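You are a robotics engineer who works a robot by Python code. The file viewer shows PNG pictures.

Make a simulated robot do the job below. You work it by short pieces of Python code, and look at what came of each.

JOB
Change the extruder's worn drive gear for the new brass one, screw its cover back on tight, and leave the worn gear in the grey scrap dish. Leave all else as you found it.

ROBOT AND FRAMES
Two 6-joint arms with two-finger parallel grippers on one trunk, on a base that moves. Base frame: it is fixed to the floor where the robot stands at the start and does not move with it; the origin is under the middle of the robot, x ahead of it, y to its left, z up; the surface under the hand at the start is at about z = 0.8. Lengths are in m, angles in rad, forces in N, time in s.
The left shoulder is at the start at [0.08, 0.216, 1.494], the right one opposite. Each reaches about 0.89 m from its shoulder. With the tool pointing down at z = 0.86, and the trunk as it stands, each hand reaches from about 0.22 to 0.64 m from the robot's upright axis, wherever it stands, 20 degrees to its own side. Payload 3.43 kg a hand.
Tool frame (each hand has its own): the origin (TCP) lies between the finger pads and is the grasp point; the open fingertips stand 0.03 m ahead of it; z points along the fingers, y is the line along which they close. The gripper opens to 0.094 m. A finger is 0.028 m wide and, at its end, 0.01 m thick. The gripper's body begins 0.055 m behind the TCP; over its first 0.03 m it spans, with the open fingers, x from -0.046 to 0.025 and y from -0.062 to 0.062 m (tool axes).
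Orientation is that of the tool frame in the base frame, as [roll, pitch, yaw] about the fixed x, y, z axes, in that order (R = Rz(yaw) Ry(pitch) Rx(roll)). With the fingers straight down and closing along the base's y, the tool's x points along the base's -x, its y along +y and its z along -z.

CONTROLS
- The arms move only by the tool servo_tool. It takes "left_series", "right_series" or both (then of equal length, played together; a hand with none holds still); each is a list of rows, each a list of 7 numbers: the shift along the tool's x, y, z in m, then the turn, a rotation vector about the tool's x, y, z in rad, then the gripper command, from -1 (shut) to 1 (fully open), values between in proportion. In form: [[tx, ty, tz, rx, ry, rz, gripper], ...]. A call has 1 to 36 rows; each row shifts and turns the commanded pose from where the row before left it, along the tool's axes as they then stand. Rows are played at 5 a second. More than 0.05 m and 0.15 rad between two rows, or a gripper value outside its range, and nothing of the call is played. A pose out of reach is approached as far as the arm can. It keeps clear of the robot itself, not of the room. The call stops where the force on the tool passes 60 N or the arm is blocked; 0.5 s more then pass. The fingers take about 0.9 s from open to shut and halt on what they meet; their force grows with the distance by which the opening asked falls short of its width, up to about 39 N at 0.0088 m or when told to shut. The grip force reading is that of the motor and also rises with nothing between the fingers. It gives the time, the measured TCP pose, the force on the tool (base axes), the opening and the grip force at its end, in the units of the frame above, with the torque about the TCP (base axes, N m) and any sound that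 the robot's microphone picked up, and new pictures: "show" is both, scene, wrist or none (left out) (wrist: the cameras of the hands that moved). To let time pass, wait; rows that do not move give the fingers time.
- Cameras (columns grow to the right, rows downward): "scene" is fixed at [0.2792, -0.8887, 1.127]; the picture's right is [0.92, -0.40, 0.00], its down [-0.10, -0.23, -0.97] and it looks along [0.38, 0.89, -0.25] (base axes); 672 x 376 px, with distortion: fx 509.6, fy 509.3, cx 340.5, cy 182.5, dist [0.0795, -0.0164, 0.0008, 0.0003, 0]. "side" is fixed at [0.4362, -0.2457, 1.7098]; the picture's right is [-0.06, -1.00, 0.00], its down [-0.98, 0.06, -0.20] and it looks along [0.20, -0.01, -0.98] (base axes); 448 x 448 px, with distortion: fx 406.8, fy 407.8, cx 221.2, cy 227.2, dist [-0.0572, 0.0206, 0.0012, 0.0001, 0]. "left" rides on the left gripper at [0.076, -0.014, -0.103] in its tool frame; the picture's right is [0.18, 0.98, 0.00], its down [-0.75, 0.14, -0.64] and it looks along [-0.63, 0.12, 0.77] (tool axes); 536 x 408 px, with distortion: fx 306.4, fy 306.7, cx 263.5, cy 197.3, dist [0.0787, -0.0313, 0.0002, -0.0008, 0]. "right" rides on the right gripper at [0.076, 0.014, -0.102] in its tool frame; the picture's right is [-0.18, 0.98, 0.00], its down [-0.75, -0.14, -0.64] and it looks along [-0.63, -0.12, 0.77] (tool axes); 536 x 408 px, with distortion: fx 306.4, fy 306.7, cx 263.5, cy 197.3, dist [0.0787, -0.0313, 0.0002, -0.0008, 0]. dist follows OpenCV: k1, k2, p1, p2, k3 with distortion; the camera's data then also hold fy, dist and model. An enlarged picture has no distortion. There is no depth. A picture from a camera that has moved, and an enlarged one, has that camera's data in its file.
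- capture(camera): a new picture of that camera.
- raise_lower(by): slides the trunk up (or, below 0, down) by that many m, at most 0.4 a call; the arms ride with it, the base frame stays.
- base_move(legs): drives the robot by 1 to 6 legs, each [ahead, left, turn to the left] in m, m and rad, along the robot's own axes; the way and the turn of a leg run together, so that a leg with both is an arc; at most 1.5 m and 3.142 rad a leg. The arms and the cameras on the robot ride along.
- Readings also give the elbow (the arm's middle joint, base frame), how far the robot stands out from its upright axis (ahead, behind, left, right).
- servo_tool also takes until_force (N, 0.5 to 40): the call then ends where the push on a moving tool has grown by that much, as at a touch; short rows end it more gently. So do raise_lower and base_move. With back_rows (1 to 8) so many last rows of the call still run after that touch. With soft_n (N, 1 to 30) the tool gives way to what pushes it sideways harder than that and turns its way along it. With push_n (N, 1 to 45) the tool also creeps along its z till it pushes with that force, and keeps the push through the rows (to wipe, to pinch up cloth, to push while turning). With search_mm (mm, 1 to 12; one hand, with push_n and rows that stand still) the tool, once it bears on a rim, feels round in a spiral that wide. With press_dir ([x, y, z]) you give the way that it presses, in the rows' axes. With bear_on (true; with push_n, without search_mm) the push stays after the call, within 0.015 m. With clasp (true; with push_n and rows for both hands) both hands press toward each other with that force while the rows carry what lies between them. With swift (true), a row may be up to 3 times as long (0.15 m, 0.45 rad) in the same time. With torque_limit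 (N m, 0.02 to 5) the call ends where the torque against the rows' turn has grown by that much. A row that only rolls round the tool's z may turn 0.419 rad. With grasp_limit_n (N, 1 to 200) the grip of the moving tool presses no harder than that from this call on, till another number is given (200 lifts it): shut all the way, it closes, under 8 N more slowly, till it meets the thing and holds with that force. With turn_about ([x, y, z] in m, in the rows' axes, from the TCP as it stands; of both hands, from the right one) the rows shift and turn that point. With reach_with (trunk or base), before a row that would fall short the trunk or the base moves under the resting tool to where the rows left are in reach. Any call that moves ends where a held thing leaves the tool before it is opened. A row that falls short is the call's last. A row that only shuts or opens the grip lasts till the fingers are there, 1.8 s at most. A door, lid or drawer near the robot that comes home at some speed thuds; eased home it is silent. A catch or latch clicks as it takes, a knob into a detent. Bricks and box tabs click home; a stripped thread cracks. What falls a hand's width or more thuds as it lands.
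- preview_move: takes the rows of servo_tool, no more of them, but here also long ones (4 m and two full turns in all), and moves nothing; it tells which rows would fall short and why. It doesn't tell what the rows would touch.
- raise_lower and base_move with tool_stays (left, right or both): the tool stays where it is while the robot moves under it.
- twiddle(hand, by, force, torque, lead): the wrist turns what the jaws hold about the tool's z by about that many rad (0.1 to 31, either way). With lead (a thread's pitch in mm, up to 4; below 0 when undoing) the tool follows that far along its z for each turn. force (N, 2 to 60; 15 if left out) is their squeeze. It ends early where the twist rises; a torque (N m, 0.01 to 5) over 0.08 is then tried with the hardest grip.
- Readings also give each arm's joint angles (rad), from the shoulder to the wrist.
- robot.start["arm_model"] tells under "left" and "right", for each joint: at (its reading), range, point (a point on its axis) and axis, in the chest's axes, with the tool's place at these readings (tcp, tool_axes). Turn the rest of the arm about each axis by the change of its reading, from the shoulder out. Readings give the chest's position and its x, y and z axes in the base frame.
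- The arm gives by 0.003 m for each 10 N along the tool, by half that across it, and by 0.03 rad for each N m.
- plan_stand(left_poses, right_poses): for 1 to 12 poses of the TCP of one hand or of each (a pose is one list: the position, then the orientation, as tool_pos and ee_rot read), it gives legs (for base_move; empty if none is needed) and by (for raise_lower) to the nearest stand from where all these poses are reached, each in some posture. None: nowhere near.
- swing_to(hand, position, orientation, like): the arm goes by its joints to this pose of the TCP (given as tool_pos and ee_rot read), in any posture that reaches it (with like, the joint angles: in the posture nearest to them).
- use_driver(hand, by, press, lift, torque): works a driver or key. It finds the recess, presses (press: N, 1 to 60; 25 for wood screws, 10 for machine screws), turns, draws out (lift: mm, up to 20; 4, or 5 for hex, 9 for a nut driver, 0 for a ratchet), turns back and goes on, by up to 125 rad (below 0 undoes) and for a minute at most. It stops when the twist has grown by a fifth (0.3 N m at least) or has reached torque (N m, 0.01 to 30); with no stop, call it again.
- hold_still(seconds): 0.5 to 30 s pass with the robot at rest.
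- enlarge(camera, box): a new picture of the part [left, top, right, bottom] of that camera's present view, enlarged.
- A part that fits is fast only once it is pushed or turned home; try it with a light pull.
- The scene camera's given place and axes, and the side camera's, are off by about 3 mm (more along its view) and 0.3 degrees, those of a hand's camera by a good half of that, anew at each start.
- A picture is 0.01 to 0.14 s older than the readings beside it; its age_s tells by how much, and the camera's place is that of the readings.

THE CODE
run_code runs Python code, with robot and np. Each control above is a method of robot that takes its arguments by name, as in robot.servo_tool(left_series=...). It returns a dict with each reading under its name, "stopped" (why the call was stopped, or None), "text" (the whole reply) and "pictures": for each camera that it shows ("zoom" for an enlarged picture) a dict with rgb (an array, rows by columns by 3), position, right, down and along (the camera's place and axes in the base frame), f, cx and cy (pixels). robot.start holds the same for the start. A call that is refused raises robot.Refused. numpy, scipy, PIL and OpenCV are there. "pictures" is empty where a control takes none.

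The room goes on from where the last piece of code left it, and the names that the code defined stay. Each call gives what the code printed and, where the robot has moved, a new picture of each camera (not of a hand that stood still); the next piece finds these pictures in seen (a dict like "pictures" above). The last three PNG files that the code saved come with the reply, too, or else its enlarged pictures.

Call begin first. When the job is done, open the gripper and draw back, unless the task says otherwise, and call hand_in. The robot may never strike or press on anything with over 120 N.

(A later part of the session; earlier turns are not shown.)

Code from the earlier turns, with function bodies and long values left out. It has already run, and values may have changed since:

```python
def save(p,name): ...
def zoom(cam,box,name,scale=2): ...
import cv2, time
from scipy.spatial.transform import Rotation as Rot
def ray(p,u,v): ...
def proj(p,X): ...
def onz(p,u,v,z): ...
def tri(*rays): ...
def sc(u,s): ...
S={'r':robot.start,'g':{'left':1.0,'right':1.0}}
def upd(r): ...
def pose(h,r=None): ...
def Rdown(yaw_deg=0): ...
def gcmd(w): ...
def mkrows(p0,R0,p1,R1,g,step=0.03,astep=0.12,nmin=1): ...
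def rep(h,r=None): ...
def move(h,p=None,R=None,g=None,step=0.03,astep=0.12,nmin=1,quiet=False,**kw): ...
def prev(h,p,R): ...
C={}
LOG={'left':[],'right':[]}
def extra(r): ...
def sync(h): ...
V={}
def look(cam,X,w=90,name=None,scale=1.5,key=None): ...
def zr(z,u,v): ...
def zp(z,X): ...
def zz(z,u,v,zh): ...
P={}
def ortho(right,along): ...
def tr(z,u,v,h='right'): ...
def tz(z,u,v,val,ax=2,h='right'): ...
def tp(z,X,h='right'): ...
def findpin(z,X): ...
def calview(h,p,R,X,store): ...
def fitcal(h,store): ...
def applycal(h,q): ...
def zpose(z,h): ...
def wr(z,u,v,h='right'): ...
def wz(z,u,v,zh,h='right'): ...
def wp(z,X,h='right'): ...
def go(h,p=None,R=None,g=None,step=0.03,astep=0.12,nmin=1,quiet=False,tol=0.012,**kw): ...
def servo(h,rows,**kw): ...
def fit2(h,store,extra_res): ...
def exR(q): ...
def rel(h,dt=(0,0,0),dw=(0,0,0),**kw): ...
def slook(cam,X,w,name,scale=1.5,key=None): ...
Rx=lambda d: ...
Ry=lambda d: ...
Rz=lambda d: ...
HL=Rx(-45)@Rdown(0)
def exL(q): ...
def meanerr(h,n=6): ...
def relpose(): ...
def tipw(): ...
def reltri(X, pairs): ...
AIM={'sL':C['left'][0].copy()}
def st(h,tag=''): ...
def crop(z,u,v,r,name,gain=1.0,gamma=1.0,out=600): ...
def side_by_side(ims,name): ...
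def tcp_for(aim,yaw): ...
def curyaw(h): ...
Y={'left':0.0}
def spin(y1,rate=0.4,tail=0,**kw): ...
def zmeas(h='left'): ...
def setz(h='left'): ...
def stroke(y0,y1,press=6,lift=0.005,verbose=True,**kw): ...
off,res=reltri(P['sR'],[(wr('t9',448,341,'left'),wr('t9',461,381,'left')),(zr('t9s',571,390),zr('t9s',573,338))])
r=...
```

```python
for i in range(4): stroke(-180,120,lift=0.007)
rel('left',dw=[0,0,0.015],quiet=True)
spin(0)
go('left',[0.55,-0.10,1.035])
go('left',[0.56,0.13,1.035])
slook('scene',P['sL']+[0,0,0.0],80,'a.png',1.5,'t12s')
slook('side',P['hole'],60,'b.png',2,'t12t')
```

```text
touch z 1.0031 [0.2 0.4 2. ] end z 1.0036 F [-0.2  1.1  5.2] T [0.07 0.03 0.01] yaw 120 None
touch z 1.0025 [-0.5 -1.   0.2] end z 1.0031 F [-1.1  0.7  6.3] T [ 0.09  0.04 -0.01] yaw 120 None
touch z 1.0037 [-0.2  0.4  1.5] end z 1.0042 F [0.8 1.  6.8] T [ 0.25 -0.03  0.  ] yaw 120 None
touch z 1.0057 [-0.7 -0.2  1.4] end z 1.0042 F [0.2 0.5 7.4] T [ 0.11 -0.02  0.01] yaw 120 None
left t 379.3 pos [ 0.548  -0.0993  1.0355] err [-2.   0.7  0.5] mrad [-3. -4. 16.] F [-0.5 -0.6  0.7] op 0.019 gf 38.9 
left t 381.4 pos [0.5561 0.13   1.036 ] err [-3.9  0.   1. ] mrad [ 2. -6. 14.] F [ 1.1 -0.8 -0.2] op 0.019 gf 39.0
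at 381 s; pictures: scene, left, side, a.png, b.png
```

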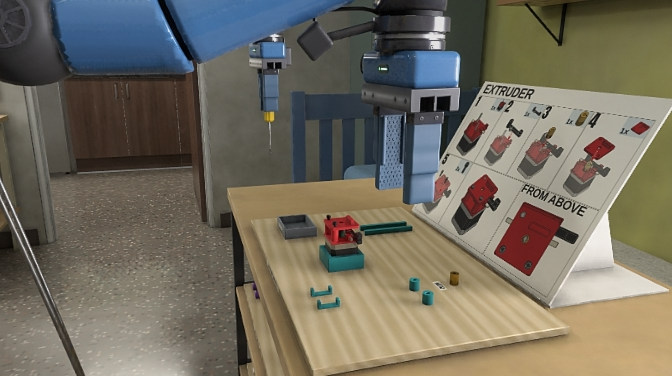

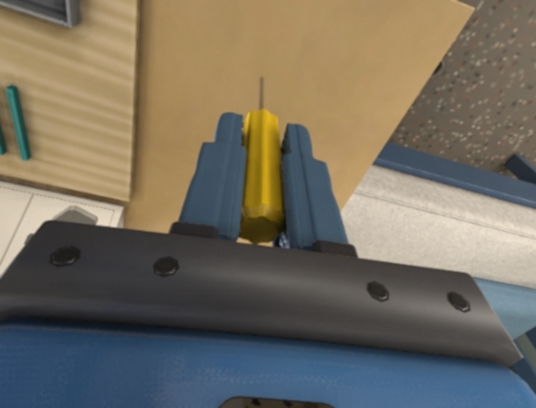

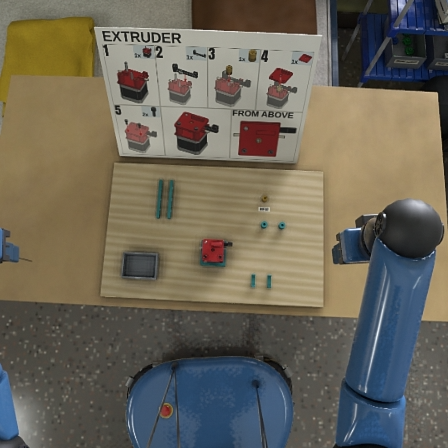

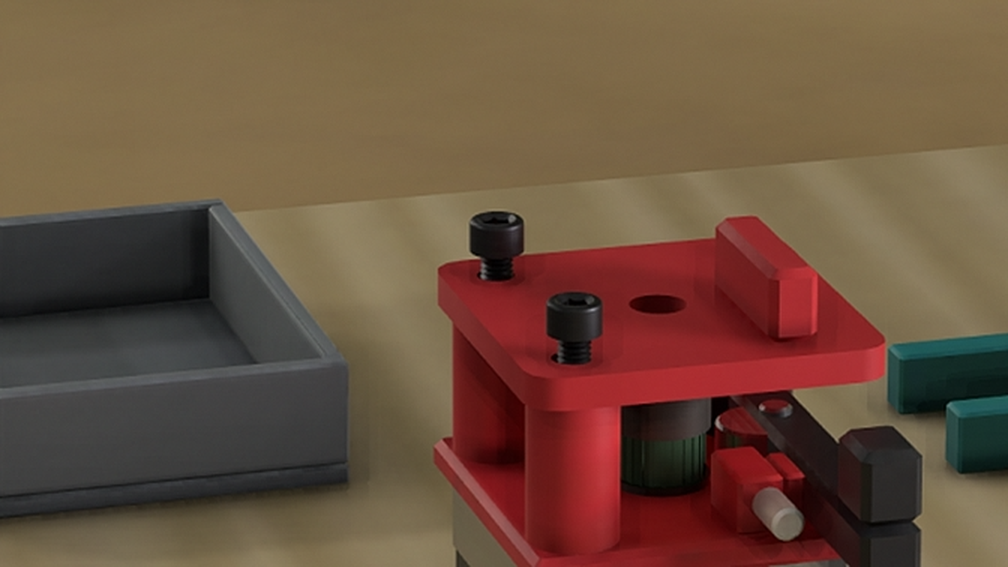

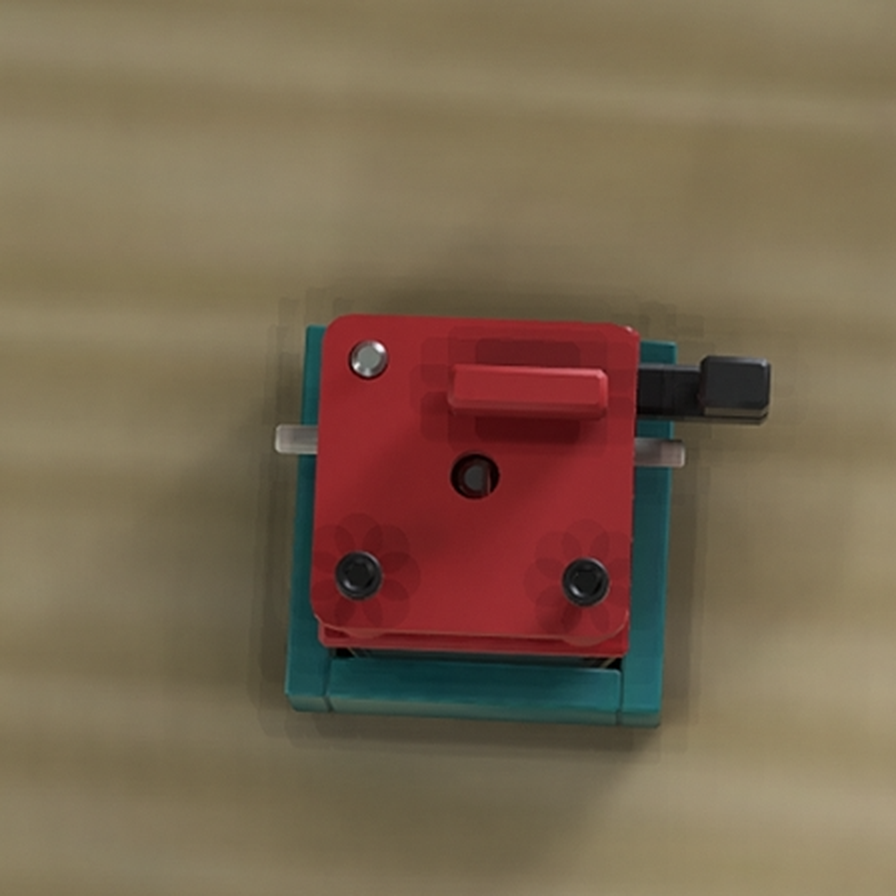

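```python
C['left']=[pose('left')[0],Rz(0.8)@Rdown(0)]
prev('left',[0.52,0.19,1.11],HL)
go('left',[0.54,0.15,1.04],Rx(-30)@Rdown(0))
go('left',[0.52,0.19,1.11],HL)
r=upd(robot.raise_lower(by=-0.08)); print(extra(r), r['chest position'])
for h in C: C[h][0]=C[h][0]+[0,0,-0.08]; print(h,pose(h)[0]-C[h][0])
H1=np.array([0.619,-0.349,0.826]);H2=np.array([0.615,-0.389,0.826]);NG=np.array([0.678,-0.355,0.828])
go('right',[0.625,-0.37,0.90],Rdown(0),g=gcmd(0.08))
go('right',[0.63,-0.37,0.875])
look('right',[0.64,-0.365,0.826],200,'a.png',1.7,'g0')
go('right',[0.64,-0.37,0.875],Rdown(90))
look('right',[0.645,-0.365,0.826],260,'b.png',1.7,'g90')
```

```text
left hand would fall short: row 1, 2 (row 1: joint 5 at its end (1 is at the shoulder); short by 0.034 m and 0.262 rad; no clear posture reaches the last pose from here; it does with the base -0.141 m ahead and 0.141 to the left; it does with the tool turned by [0.367, -0.262, 0.262] rad about the base axes; with reach_with the robot looks for a place from which the rows are in reach)
left t 382.6 pos [0.5473 0.1439 1.0359] err [ 7.3 -6.1 -4.1] mrad [158.  -7.   1.] F [ 0.1 -0.2 -0.5] op 0.019 gf 39.1 left hand out of reach, approached as far as the arm can: row 4 (row 4: joint 5 at its end (1 is at the shoulder); short by 0.004 m and 0.052 rad)
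Traceback (most recent call last):
  File "code41", line 4, in <module>
    go('left',[0.54,0.15,1.04],Rx(-30)@Rdown(0))
    ~~^^^^^^^^^^^^^^^^^^^^^^^^^^^^^^^^^^^^^^^^^^
  File "code17", line 17, in go
    if bad and not kw.get('until_force') and not kw.get('push_n'): raise RuntimeError('fell short')
                                                                   ^^^^^^^^^^^^^^^^^^^^^^^^^^^^^^^^
RuntimeError: fell short
at 383 s; pictures: scene, left, side
```

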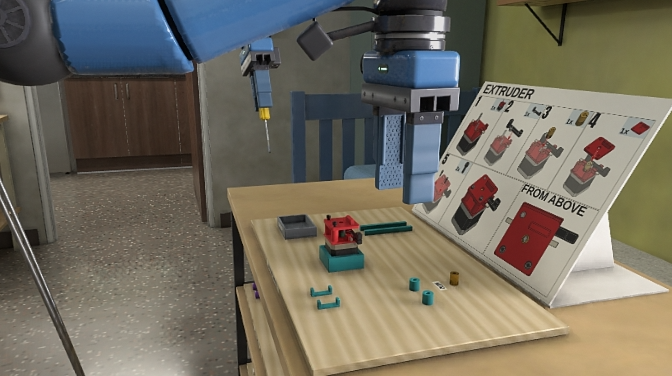

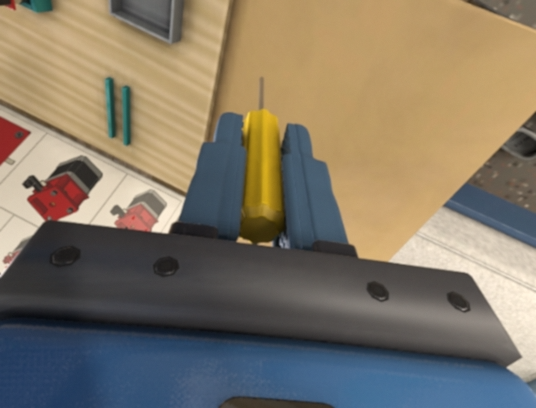

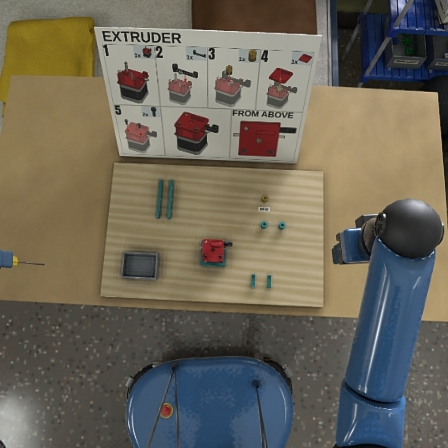

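```python
PL=Ry(-35)@Rdown(0)
prev('left',[0.58,0.15,1.04],Ry(-20)@Rdown(0))
go('left',[0.58,0.15,1.04],Ry(-20)@Rdown(0))
prev('left',[0.63,0.17,1.11],PL)
go('left',[0.63,0.17,1.11],PL)
r=upd(robot.raise_lower(by=-0.08)); print(extra(r), r['chest position'])
for h in C: C[h][0]=C[h][0]+[0,0,-0.08]; print(h,pose(h)[0]-C[h][0])
H1=np.array([0.619,-0.349,0.826]);H2=np.array([0.615,-0.389,0.826]);NG=np.array([0.678,-0.355,0.828])
go('right',[0.625,-0.37,0.90],Rdown(0),g=gcmd(0.08))
go('right',[0.63,-0.37,0.875])
look('right',[0.64,-0.365,0.826],200,'a.png',1.7,'g0')
go('right',[0.64,-0.37,0.875],Rdown(90))
look('right',[0.645,-0.365,0.826],260,'b.png',1.7,'g90')
```

```text
every row is in reach
left t 384.0 pos [0.5785 0.1488 1.0403] err [-1.5 -1.2  0.3] mrad [ 4.  0. -0.] F [-0.5 -0.4 -0.3] op 0.019 gf 38.9 
every row is in reach
left t 385.0 pos [0.6294 0.1687 1.1109] err [-0.6 -1.3  0.9] mrad [1. 3. 2.] F [-0.2 -0.4 -0.6] op 0.019 gf 39.0 
 [0.0396, -0.1797, 1.4145]
left [-0.002  -0.0014  0.0009]
right [ 0.0019 -0.0001  0.0019]
right t 388.3 pos [ 0.6286 -0.3707  0.8991] err [ 3.6 -0.7 -0.9] mrad [-2.  2. -4.] F [ 0.1 -0.6  0.4] op 0.0806 gf 0.0 
right t 389.0 pos [ 0.6312 -0.3724  0.8743] err [ 1.2 -2.4 -0.7] mrad [-3.  6. -5.] F [0.4 0.2 1.1] op 0.0806 gf 0.1 
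right t 392.2 pos [ 0.6425 -0.3714  0.8729] err [ 2.5 -1.4 -2.1] mrad [-4.  4. -0.] F [ 0.4  0.1 -1.1] op 0.0806 gf 0.0
at 392 s; pictures: scene, right, left, side, a.png, b.png
```

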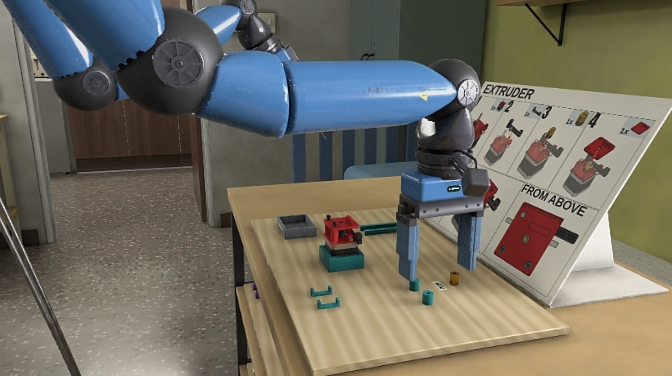

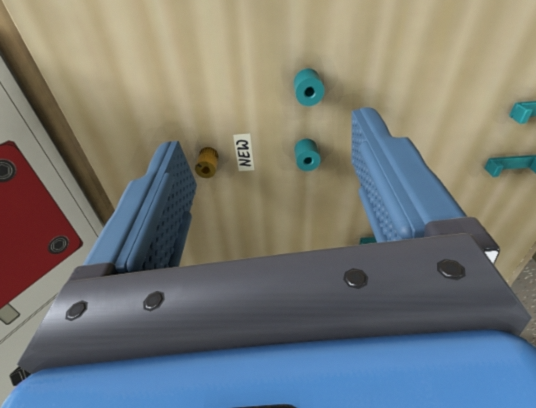

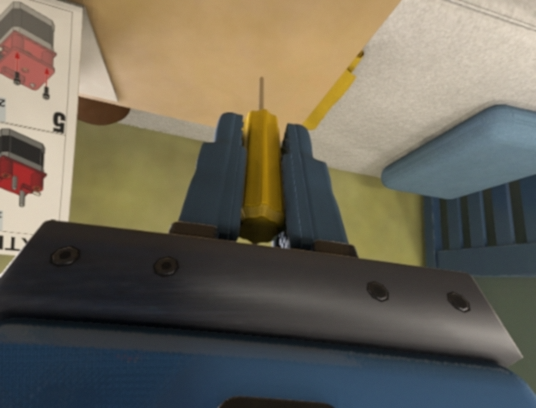

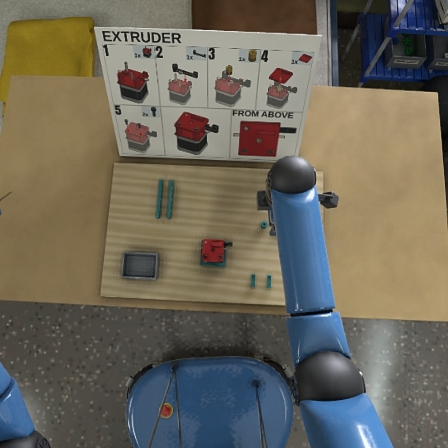

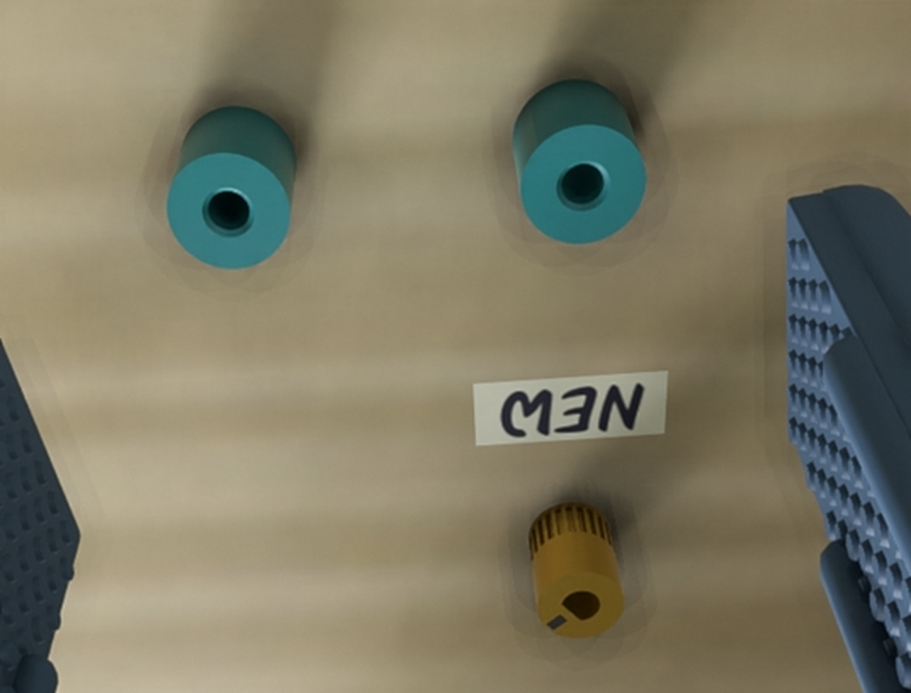

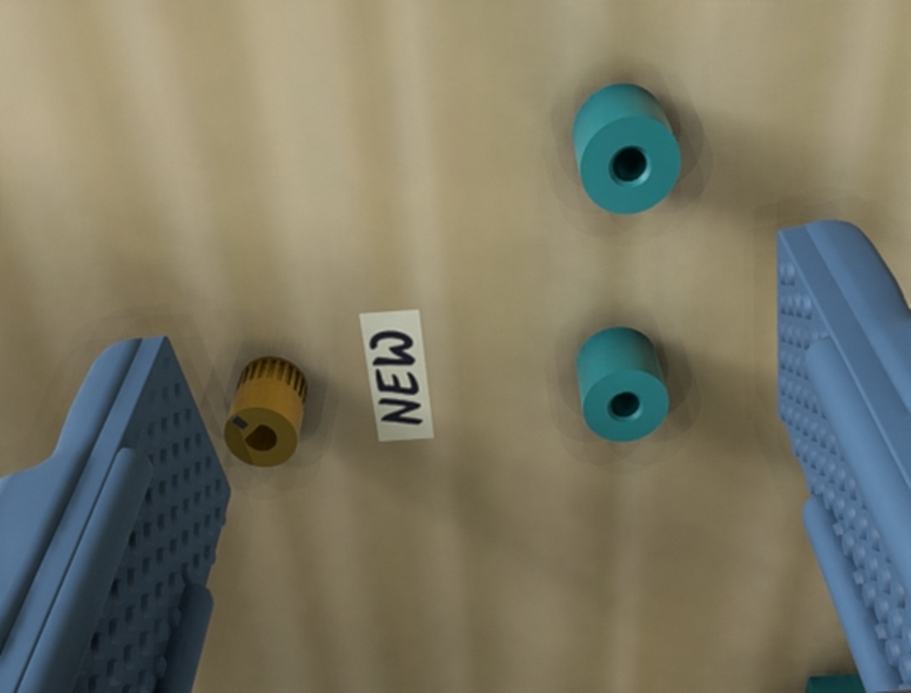

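```python
for n,a,b in [('H2',(229,211),(630,165)),('H1',(582,185),(625,405)),('NG',(581,605),(261,437))]:
    X,res=tri(wr('g0',*a),wr('g90',*b));P[n]=X;print(n,X,np.array(res)*1000)
f=lambda a,b,z,k='g0': np.linalg.norm(wz(k,*a,z)-wz(k,*b,z))*1000
print('holder dia',f((520,185),(647,183),P['H1'][2]),'hole',f((561,185),(603,184),P['H1'][2]),'chamfer',f((557,186),(608,184),P['H1'][2]),'gear dia',f((537,606),(625,603),P['NG'][2]))
def resync(h,n=3,rot=True):
    L=LOG[h][-n:]
    e=np.mean([l[2]-l[0] for l in L],0); er=np.mean([Rot.from_matrix(l[3]@l[1].T).as_rotvec() for l in L],0)
    C[h]=[C[h][0]+e,(Rot.from_rotvec(er).as_matrix() if rot else np.eye(3))@C[h][1]]; print('resync',e*1000,er*1000)
go('right',[0.60,-0.33,0.93],Rdown(0),g=gcmd(0.02))
resync('right',4)
go('right',[P['sR'][0],P['sR'][1],0.93],Rdown(0),g=gcmd(0.014))
go('right',[P['sR'][0],P['sR'][1],0.92],Rdown(0))
look('right',P['sR']+[0,0,0.003],120,'a.png',1.7,'s1')
slook('scene',P['sL']+[0,0,0.004],80,'b.png',1.5,'s1s')
```

```text
H2 [ 0.6174 -0.3895  0.8233] [0.1444 0.1444]
H1 [ 0.6218 -0.3499  0.823 ] [0.0399 0.0399]
NG [ 0.681  -0.3563  0.8253] [0.0105 0.0105]
holder dia 14.197280817383351 hole 4.693696148686942 chamfer 5.69575917463494 gear dia 12.062938643859903
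right t 395.3 pos [ 0.6012 -0.3304  0.9296] err [ 1.2 -0.4 -0.4] mrad [-4.  7. -8.] F [ 0.1 -0.4  0.4] op 0.0201 gf 0.0 
resync [ 2.125 -1.225 -1.025] [-2.9334  4.6539 -3.9917]
right t 396.5 pos [ 0.5461 -0.2474  0.9285] err [-0.5 -0.7 -1.5] mrad [-2.  1. -1.] F [-0.7 -0.7  0.3] op 0.0146 gf 0.1 
right t 397.1 pos [ 0.5476 -0.2448  0.9212] err [1.  1.9 1.2] mrad [ 1.  3. -1.] F [ 0.4 -0.1  0. ] op 0.0146 gf 0.0
at 397 s; pictures: scene, right, side, a.png, b.png
```

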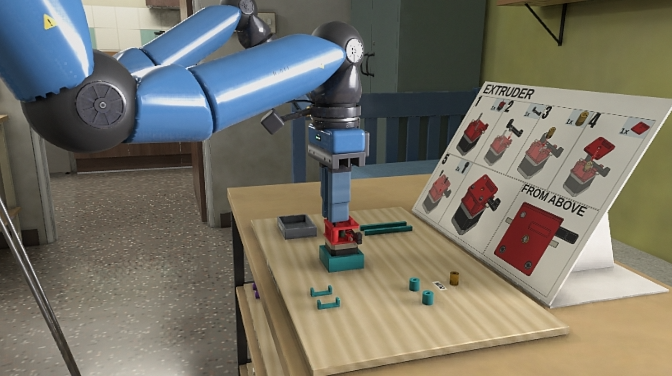

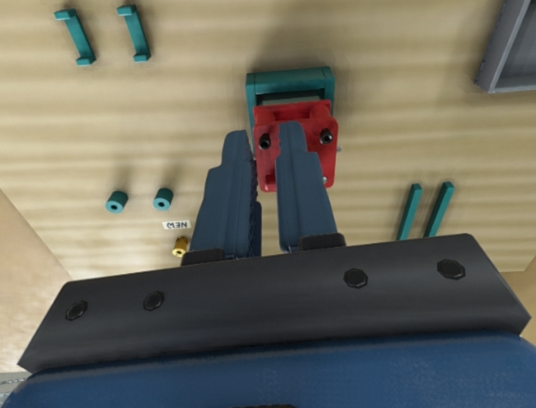

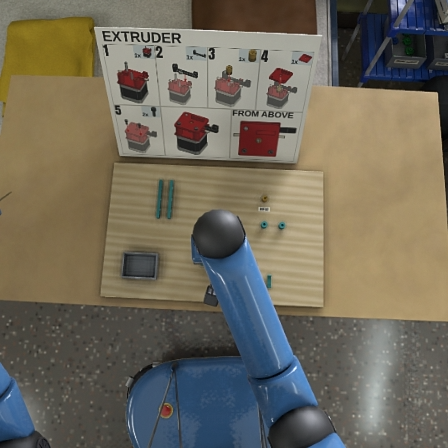

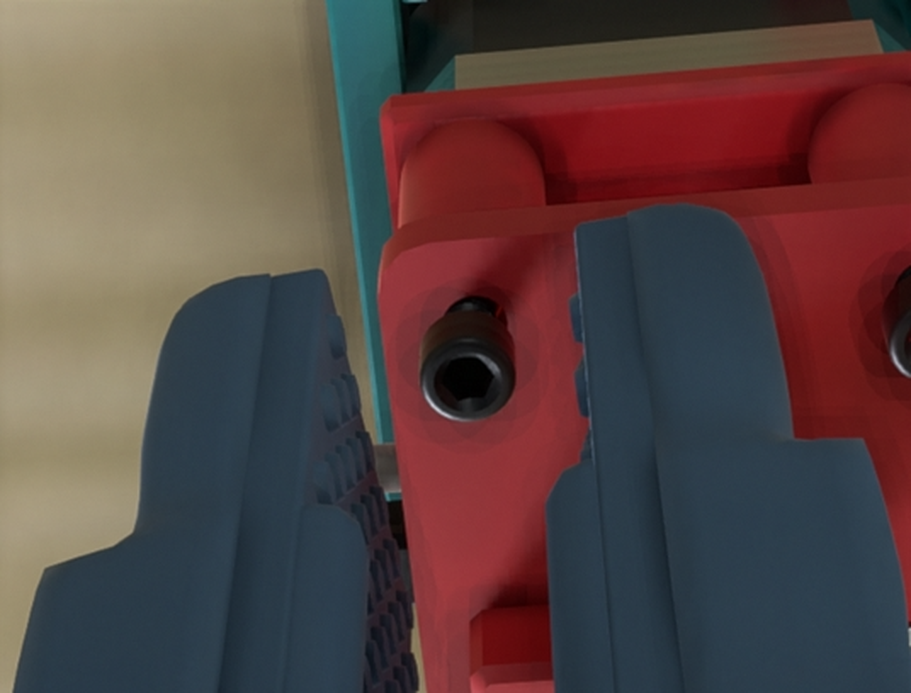

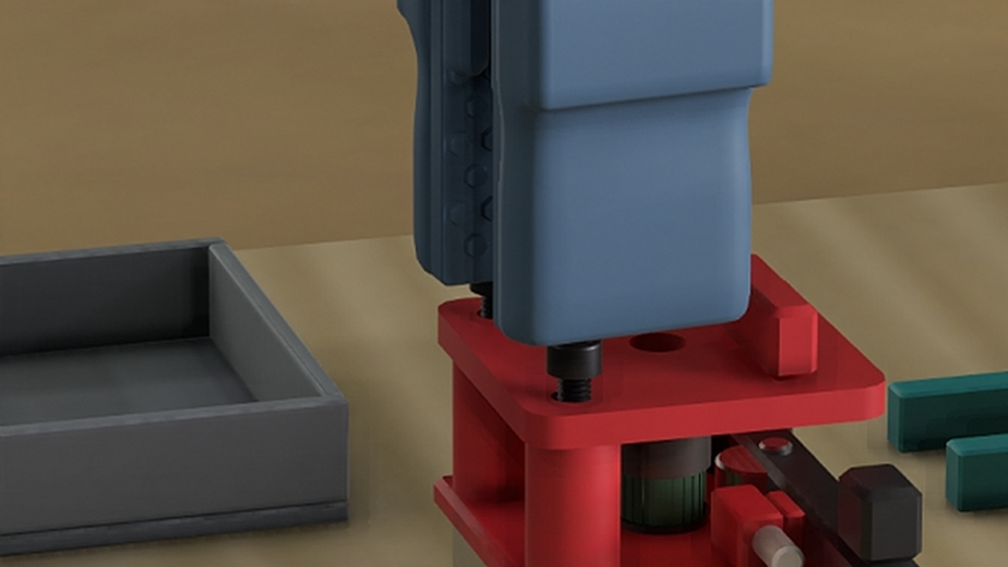

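```python
P['H1'][2]=P['H2'][2]=0.8255
for n,a,b in [('H2',(229,211),(630,165)),('H1',(582,185),(625,405))]:
    print(wz('g0',*a,0.8255),wz('g90',*b,0.8255)); P[n]=(wz('g0',*a,0.8255)+wz('g90',*b,0.8255))/2
print(zpose(V['s1'],'right')[0])
o=tz('s1',467,380,0.0362);print(o*1000, 'dia',np.linalg.norm(tz('s1',420,382,0.0362)-tz('s1',515,376,0.0362))*1000)
rel('right',dt=[o[0],o[1],0],nmin=2)
rel('right',dw=[0,0,-0.0103],step=0.002,until_force=3)
look('right',P['sR']+[0,0,0.003],120,'a.png',1.7,'s2')
slook('scene',P['sL']+[0,0,0.004],80,'b.png',1.5,'s2s')
```

```text
[ 0.6164 -0.3891  0.8255] [ 0.6177 -0.3902  0.8255]
[ 0.6207 -0.3501  0.8255] [ 0.622  -0.3515  0.8255]
[ 0.5473 -0.2457  0.9203]
[ 0.5817 -1.1047 36.2   ] dia 6.324973809526866
right t 397.9 pos [ 0.5463 -0.2473  0.9196] err [ 0.3  0.5 -0.4] mrad [ 1.  3. -1.] F [ 0.1 -0.2  0.6] op 0.0146 gf 0.1 
right t 399.6 pos [ 0.5456 -0.2472  0.91  ] err [-0.4  0.6  0.3] mrad [ 1.  3. -1.] F [ 0.3  1.3 -0.3] op 0.0146 gf 0.0
at 400 s; pictures: scene, right, side, a.png, b.png
```

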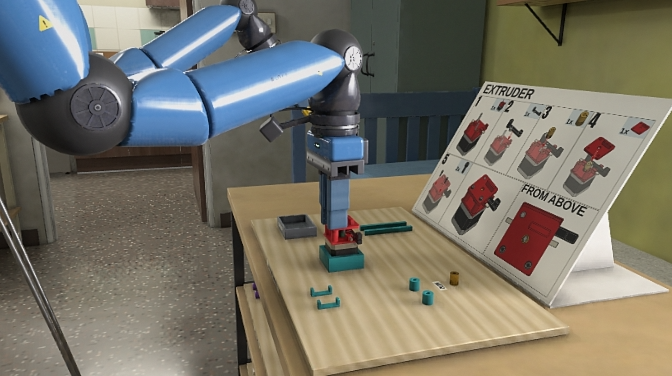

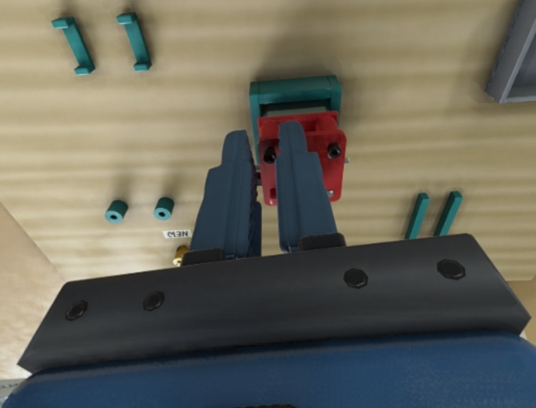

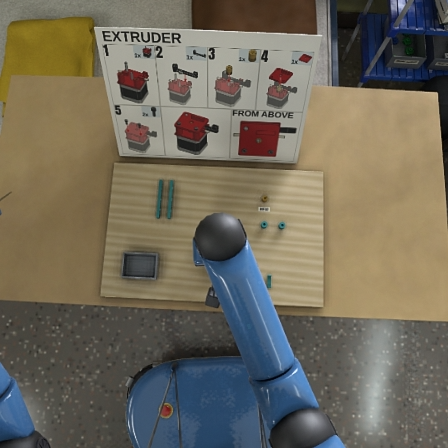

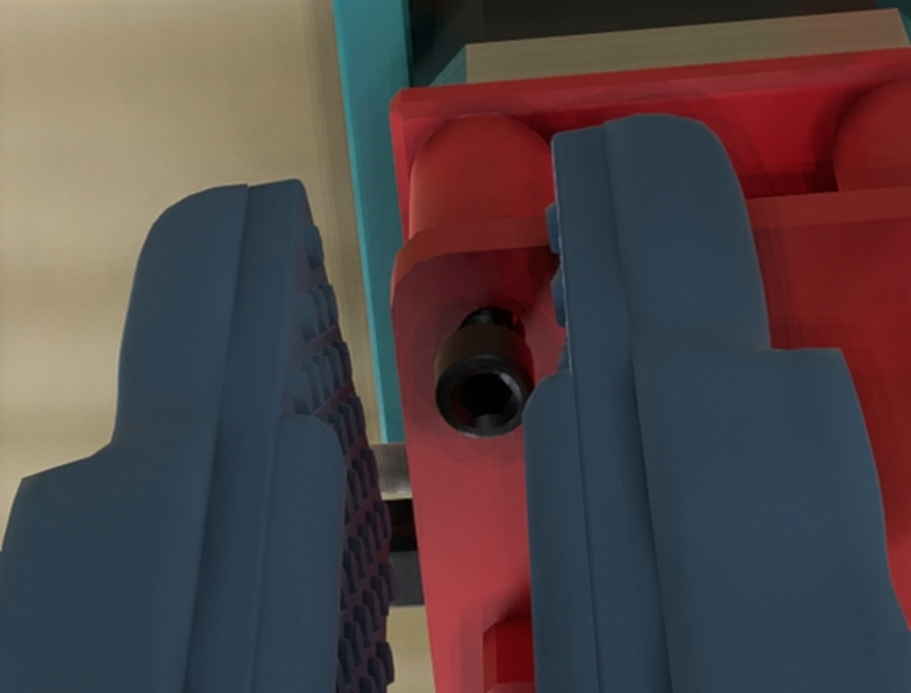

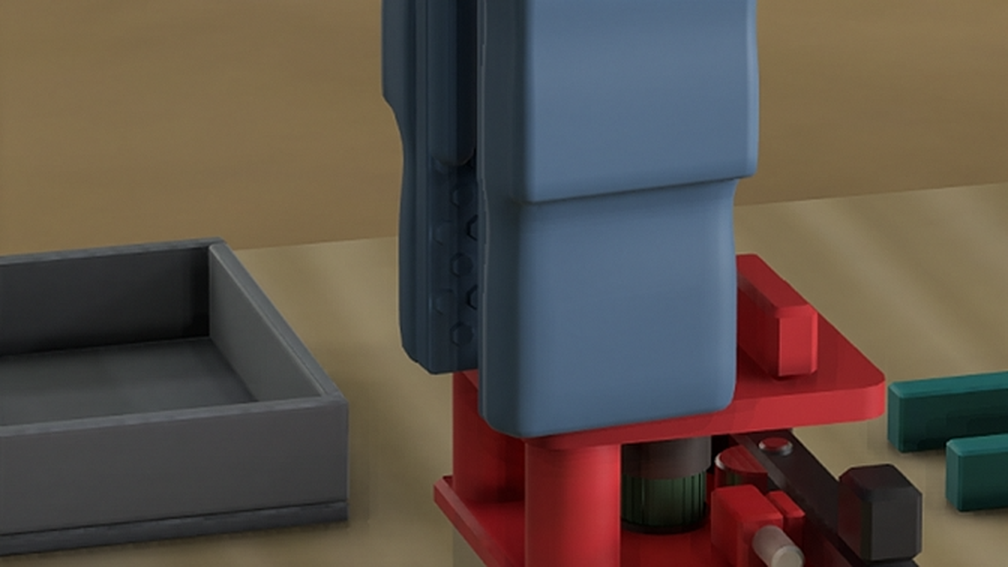

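```python
print(zpose(V['s2'],'right')[0])
o=tz('s2',483,394,0.0259);print(o*1000)
def grab(h,box):
    z=dict(robot.enlarge(camera=h,box=box)['pictures']['zoom']); z['scale']=1; z['pose']={k:pose(k) for k in ['left','right']}
    return z
def gray(z): return cv2.cvtColor(np.asarray(z['rgb']).astype(np.uint8),cv2.COLOR_RGB2GRAY).astype(np.float32)
def track(z0,uv,r,z1,search=70):
    a=gray(z0);b=gray(z1);u,v=int(round(uv[0])),int(round(uv[1]))
    T=a[v-r:v+r+1,u-r:u+r+1]
    # predicted place in z1 (the crop may differ)
    pu=int(round((u-z0['cx'])/z0['f']*z1['f']+z1['cx']));pv=int(round((v-z0['cy'])/z0['f']*z1['f']+z1['cy']))
    x0=max(0,pu-r-search);y0=max(0,pv-r-search)
    M=cv2.matchTemplate(b[y0:pv+r+search,x0:pu+r+search],T,cv2.TM_CCOEFF_NORMED)
    _,mx,_,(i,j)=cv2.minMaxLoc(M)
    def sub(m1,m0,p1): 
        d=m1-2*m0+p1; return 0.5*(m1-p1)/d if d else 0
    di=sub(*M[j,i-1:i+2]) if 0<i<M.shape[1]-1 else 0; dj=sub(*M[j-1:j+2,i]) if 0<j<M.shape[0]-1 else 0
    return np.array([x0+i+di+r+uv[0]-u,y0+j+dj+r+uv[1]-v]),mx
z0=V['s2'];uv0=(sc(483,1.7),sc(394,1.7))
for d in [o[:2],(0,0),(0,0)]:
    rel('right',dt=[d[0],d[1],0],nmin=3)
    z=look('right',P['sR']+[0,0,0.003],120,None,1)
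    uv,m=track(z0,uv0,24,z);print(uv,m,tz(z,*uv,0.0259)*1000)
```

```text
[ 0.5455 -0.2476  0.9104]
[-1.4076  1.0041 25.9   ]
right t 400.5 pos [ 0.5477 -0.2479  0.9094] err [ 0.3 -1.1 -0.3] mrad [ 1.  3. -1.] F [ 0.3 -0.2 -0.2] op 0.0146 gf 0.0 
[278.7245 224.4945] 0.7691972255706787 [ 0.7262  0.3234 25.9   ]
right t 401.1 pos [ 0.5477 -0.2478  0.9094] err [ 0.3 -1.  -0.3] mrad [ 1.  3. -1.] F [ 0.1  0.1 -0.4] op 0.0146 gf 0.1 
[278.0115 222.9591] 0.7649151682853699 [ 0.9286  0.2819 25.9   ]
right t 401.8 pos [ 0.5477 -0.2478  0.9094] err [ 0.3 -1.  -0.3] mrad [ 1.  3. -1.] F [-0.7 -0.1  0.2] op 0.0146 gf 0.0 
[278.1727 223.4653] 0.778354823589325 [ 0.8634  0.2878 25.9   ]
at 402 s; pictures: scene, side, 409_zoom.png, 412_zoom.png, 415_zoom.png
```

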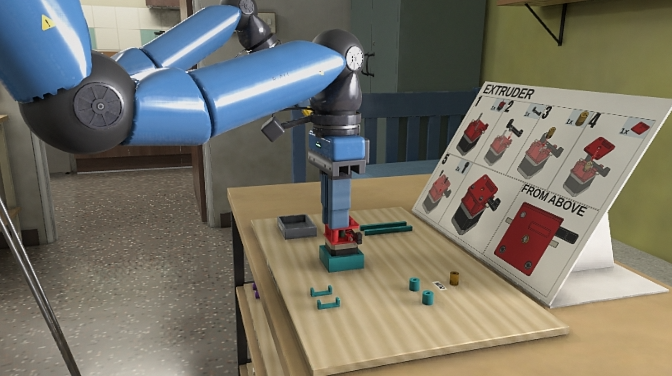

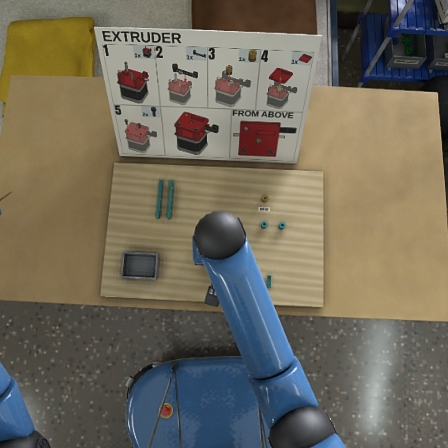

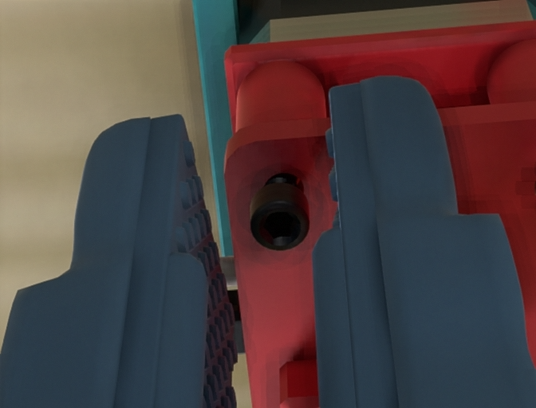

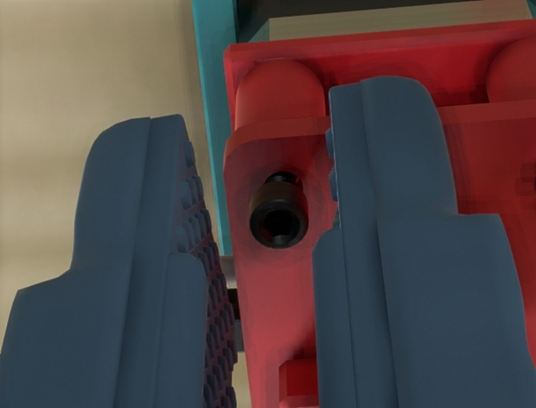

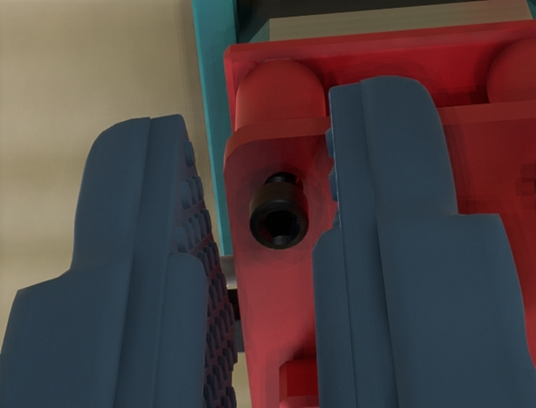

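```python
rel('right',dt=[0.0005,0.0002,0],nmin=3)
z=look('right',P['sR']+[0,0,0.003],120,None,1)
uv,m=track(z0,uv0,24,z);print(uv,m,tz(z,*uv,0.0255)*1000)
r=upd(robot.twiddle(hand='right',by=-20,force=12,lead=-0.6)); st('right')
slook('scene',P['sL']+[0,0,0.004],80,'b.png',1.5,'s3s')
look('right',P['sR']+[0,0,0.005],120,'a.png',1.7,'s3')
```

```text
right t 402.8 pos [ 0.5473 -0.247   0.9113] err [ 0.4 -0.4  1.6] mrad [ 1.  3. -1.] F [0.3 0.  0.3] op 0.0146 gf 0.2 
[278.5602 226.5062] 0.7602620124816895 [ 0.8139 -0.1604 25.5   ]
 t 411.1 p [ 0.5466 -0.2472  0.9169] yaw 170.1 lean [1. 4.] F [-0.1  0.   0.4] T [ 0.02  0.   -0.01] j7 -2.637 op 0.006 gf 13.0 | fingers rolled: -2.967 | strokes: 2 | stopped: it has come off its thread and is still held
at 411 s; pictures: scene, right, side, b.png, a.png
```

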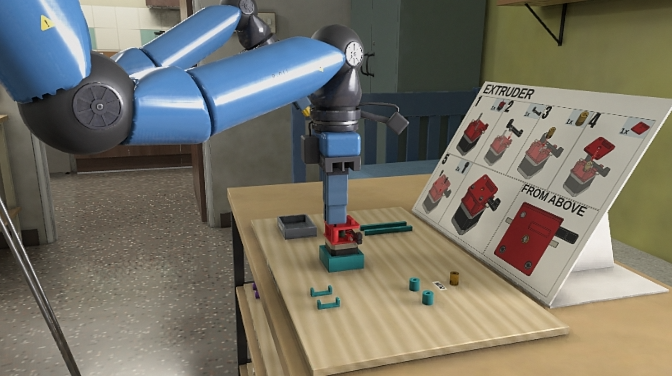

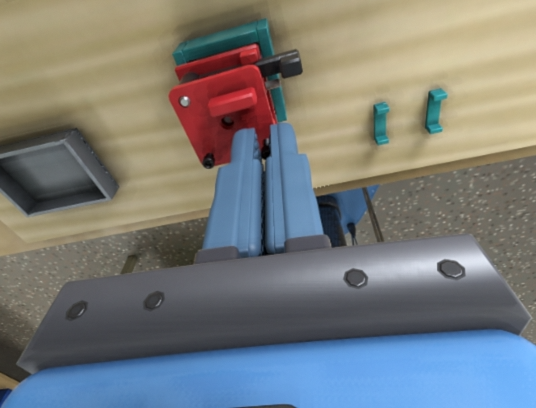

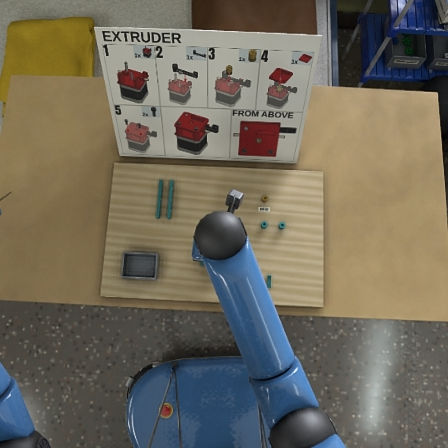

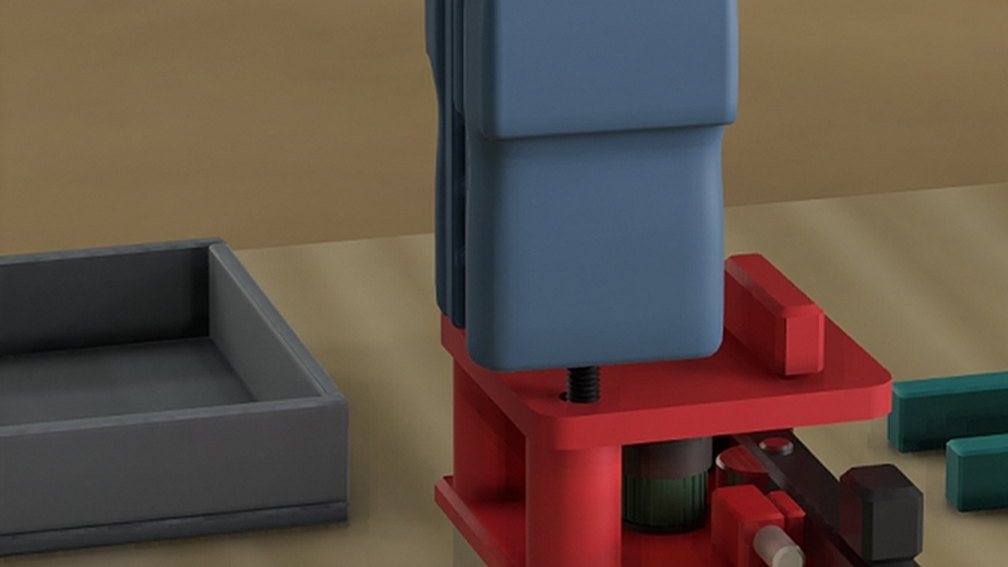

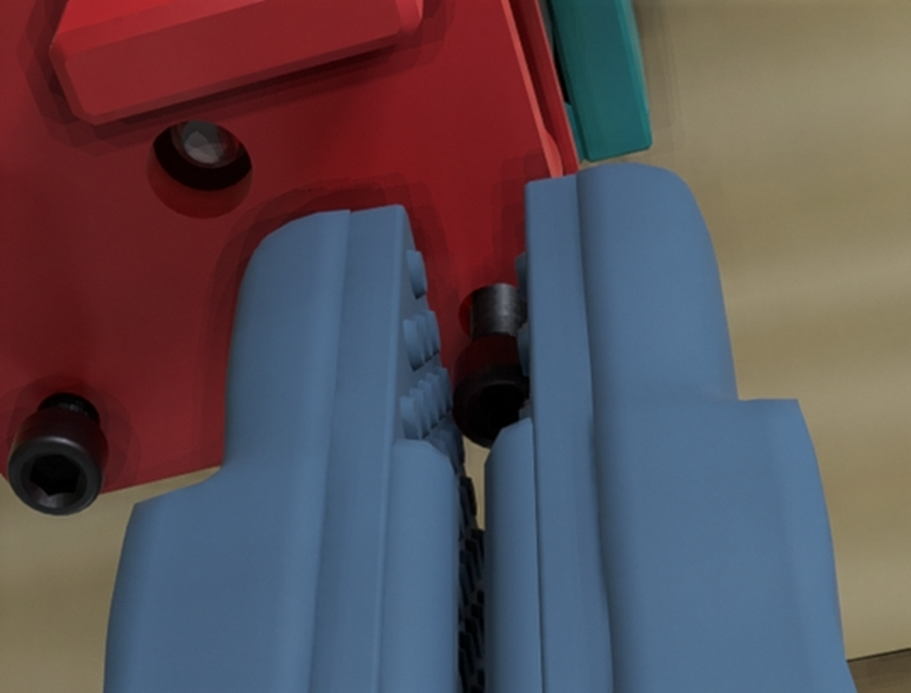

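```python
def yawof(R): return np.degrees(np.arctan2(-R[1,0],-R[0,0]))
def flat(h):
    p,R=pose(h); C[h]=[p,Rdown(yawof(R))]
flat('right'); S['g']['right']=-1
rel('right',dw=[0,0,0.016],step=0.002,grasp_limit_n=15)
go('right',C['right'][0]+[0,0,0.005],Rdown(67),astep=0.15)
p=pose('right')[0]
look('right',p+[0,0,-0.032],90,'a.png',1.7,'s4')
slook('scene',p+[0,0,-0.04],80,'b.png',1.5,'s4s')
```

```text
right t 413.1 pos [ 0.546  -0.2482  0.9327] err [-0.6 -1.  -0.2] mrad [ 3. -3.  0.] F [-0.7 -0.5 -0.2] op 0.006 gf 12.8 
right t 415.9 pos [ 0.5465 -0.2473  0.9373] err [-0.1 -0.1 -0.6] mrad [ 3. -5.  3.] F [-0.8  0.2 -0.5] op 0.006 gf 13.5
at 416 s; pictures: scene, right, side, a.png, b.png
```

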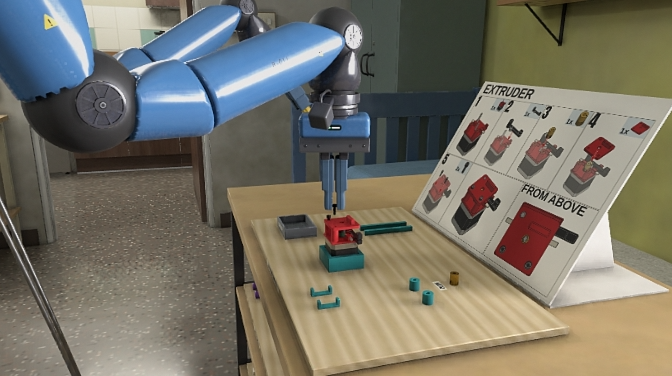

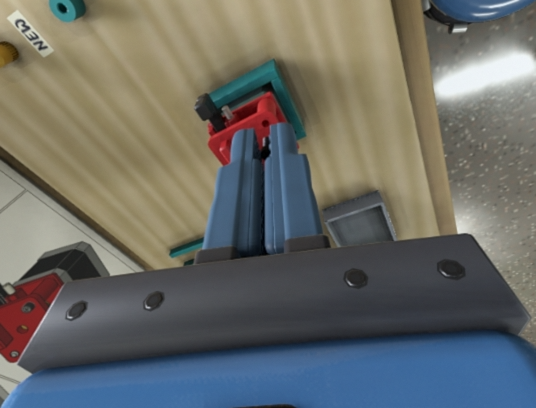

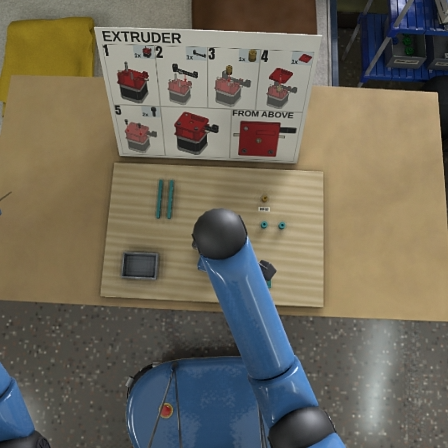

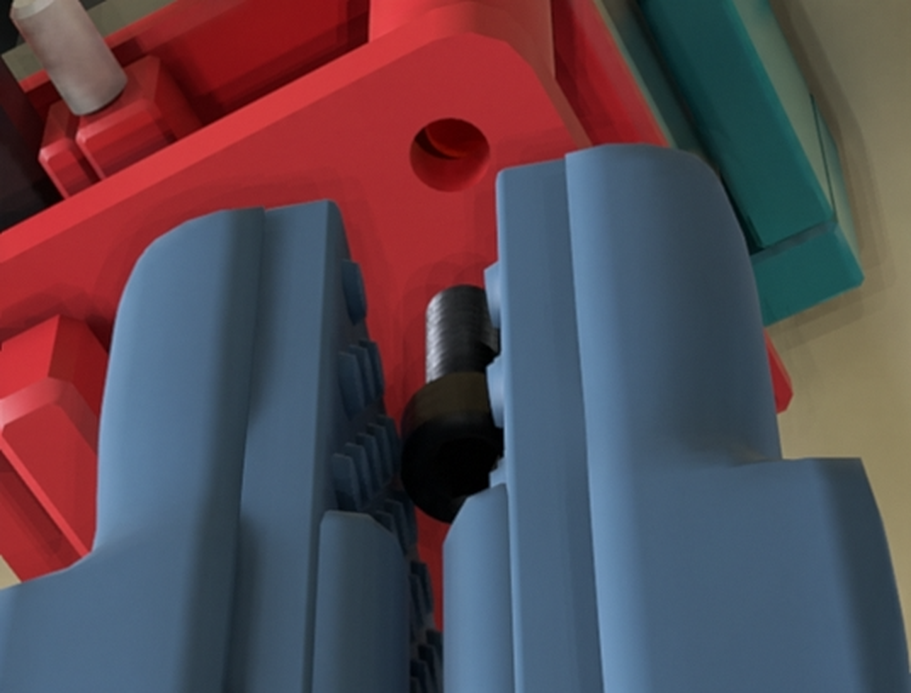

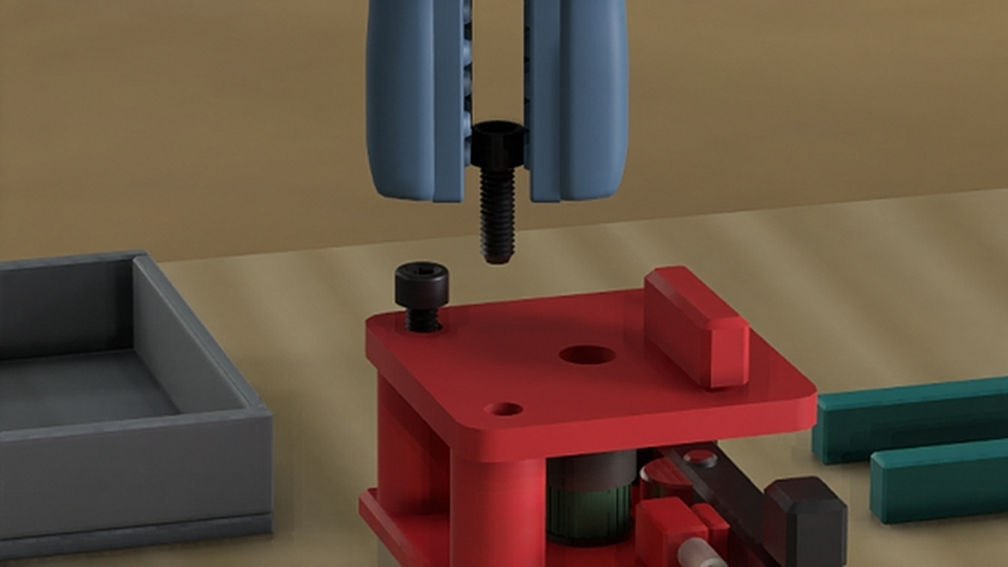

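```python
hd=tz('s4',462,466,0.0252);tp_=tz('s4',458,310,0.0408);print(hd*1000,tp_*1000)
R=Rdown(56)
go('right',[P['H2'][0],P['H2'][1],0.93],R)
t=P['H2']-R@tp_+[0,0,0.003]
go('right',t+[0,0,0.006]);go('right',t,step=0.002)
look('right',P['H2'],90,'a.png',1.7,'s5')
slook('scene',P['H2']+[0,0,0.005],70,'b.png',1.5,'s5s')
```

```text
[ 1.1815  0.0098 25.2   ] [ 0.7992 -0.1396 40.8   ]
right t 417.5 pos [ 0.6172 -0.3893  0.9286] err [ 0.2  0.4 -1.4] mrad [ 4. -1.  5.] F [-0.4  0.6  1.6] op 0.006 gf 13.0 
right t 418.4 pos [ 0.6171 -0.3871  0.8742] err [-0.3  1.8 -1.1] mrad [ 4. -1.  5.] F [0.3 0.6 0.1] op 0.006 gf 13.1 
right t 419.5 pos [ 0.6168 -0.3882  0.8672] err [-0.6  0.7 -2.1] mrad [ 4. -1.  5.] F [ 0.2  0.5 -0.2] op 0.006 gf 12.8
at 420 s; pictures: scene, right, side, a.png, b.png
```

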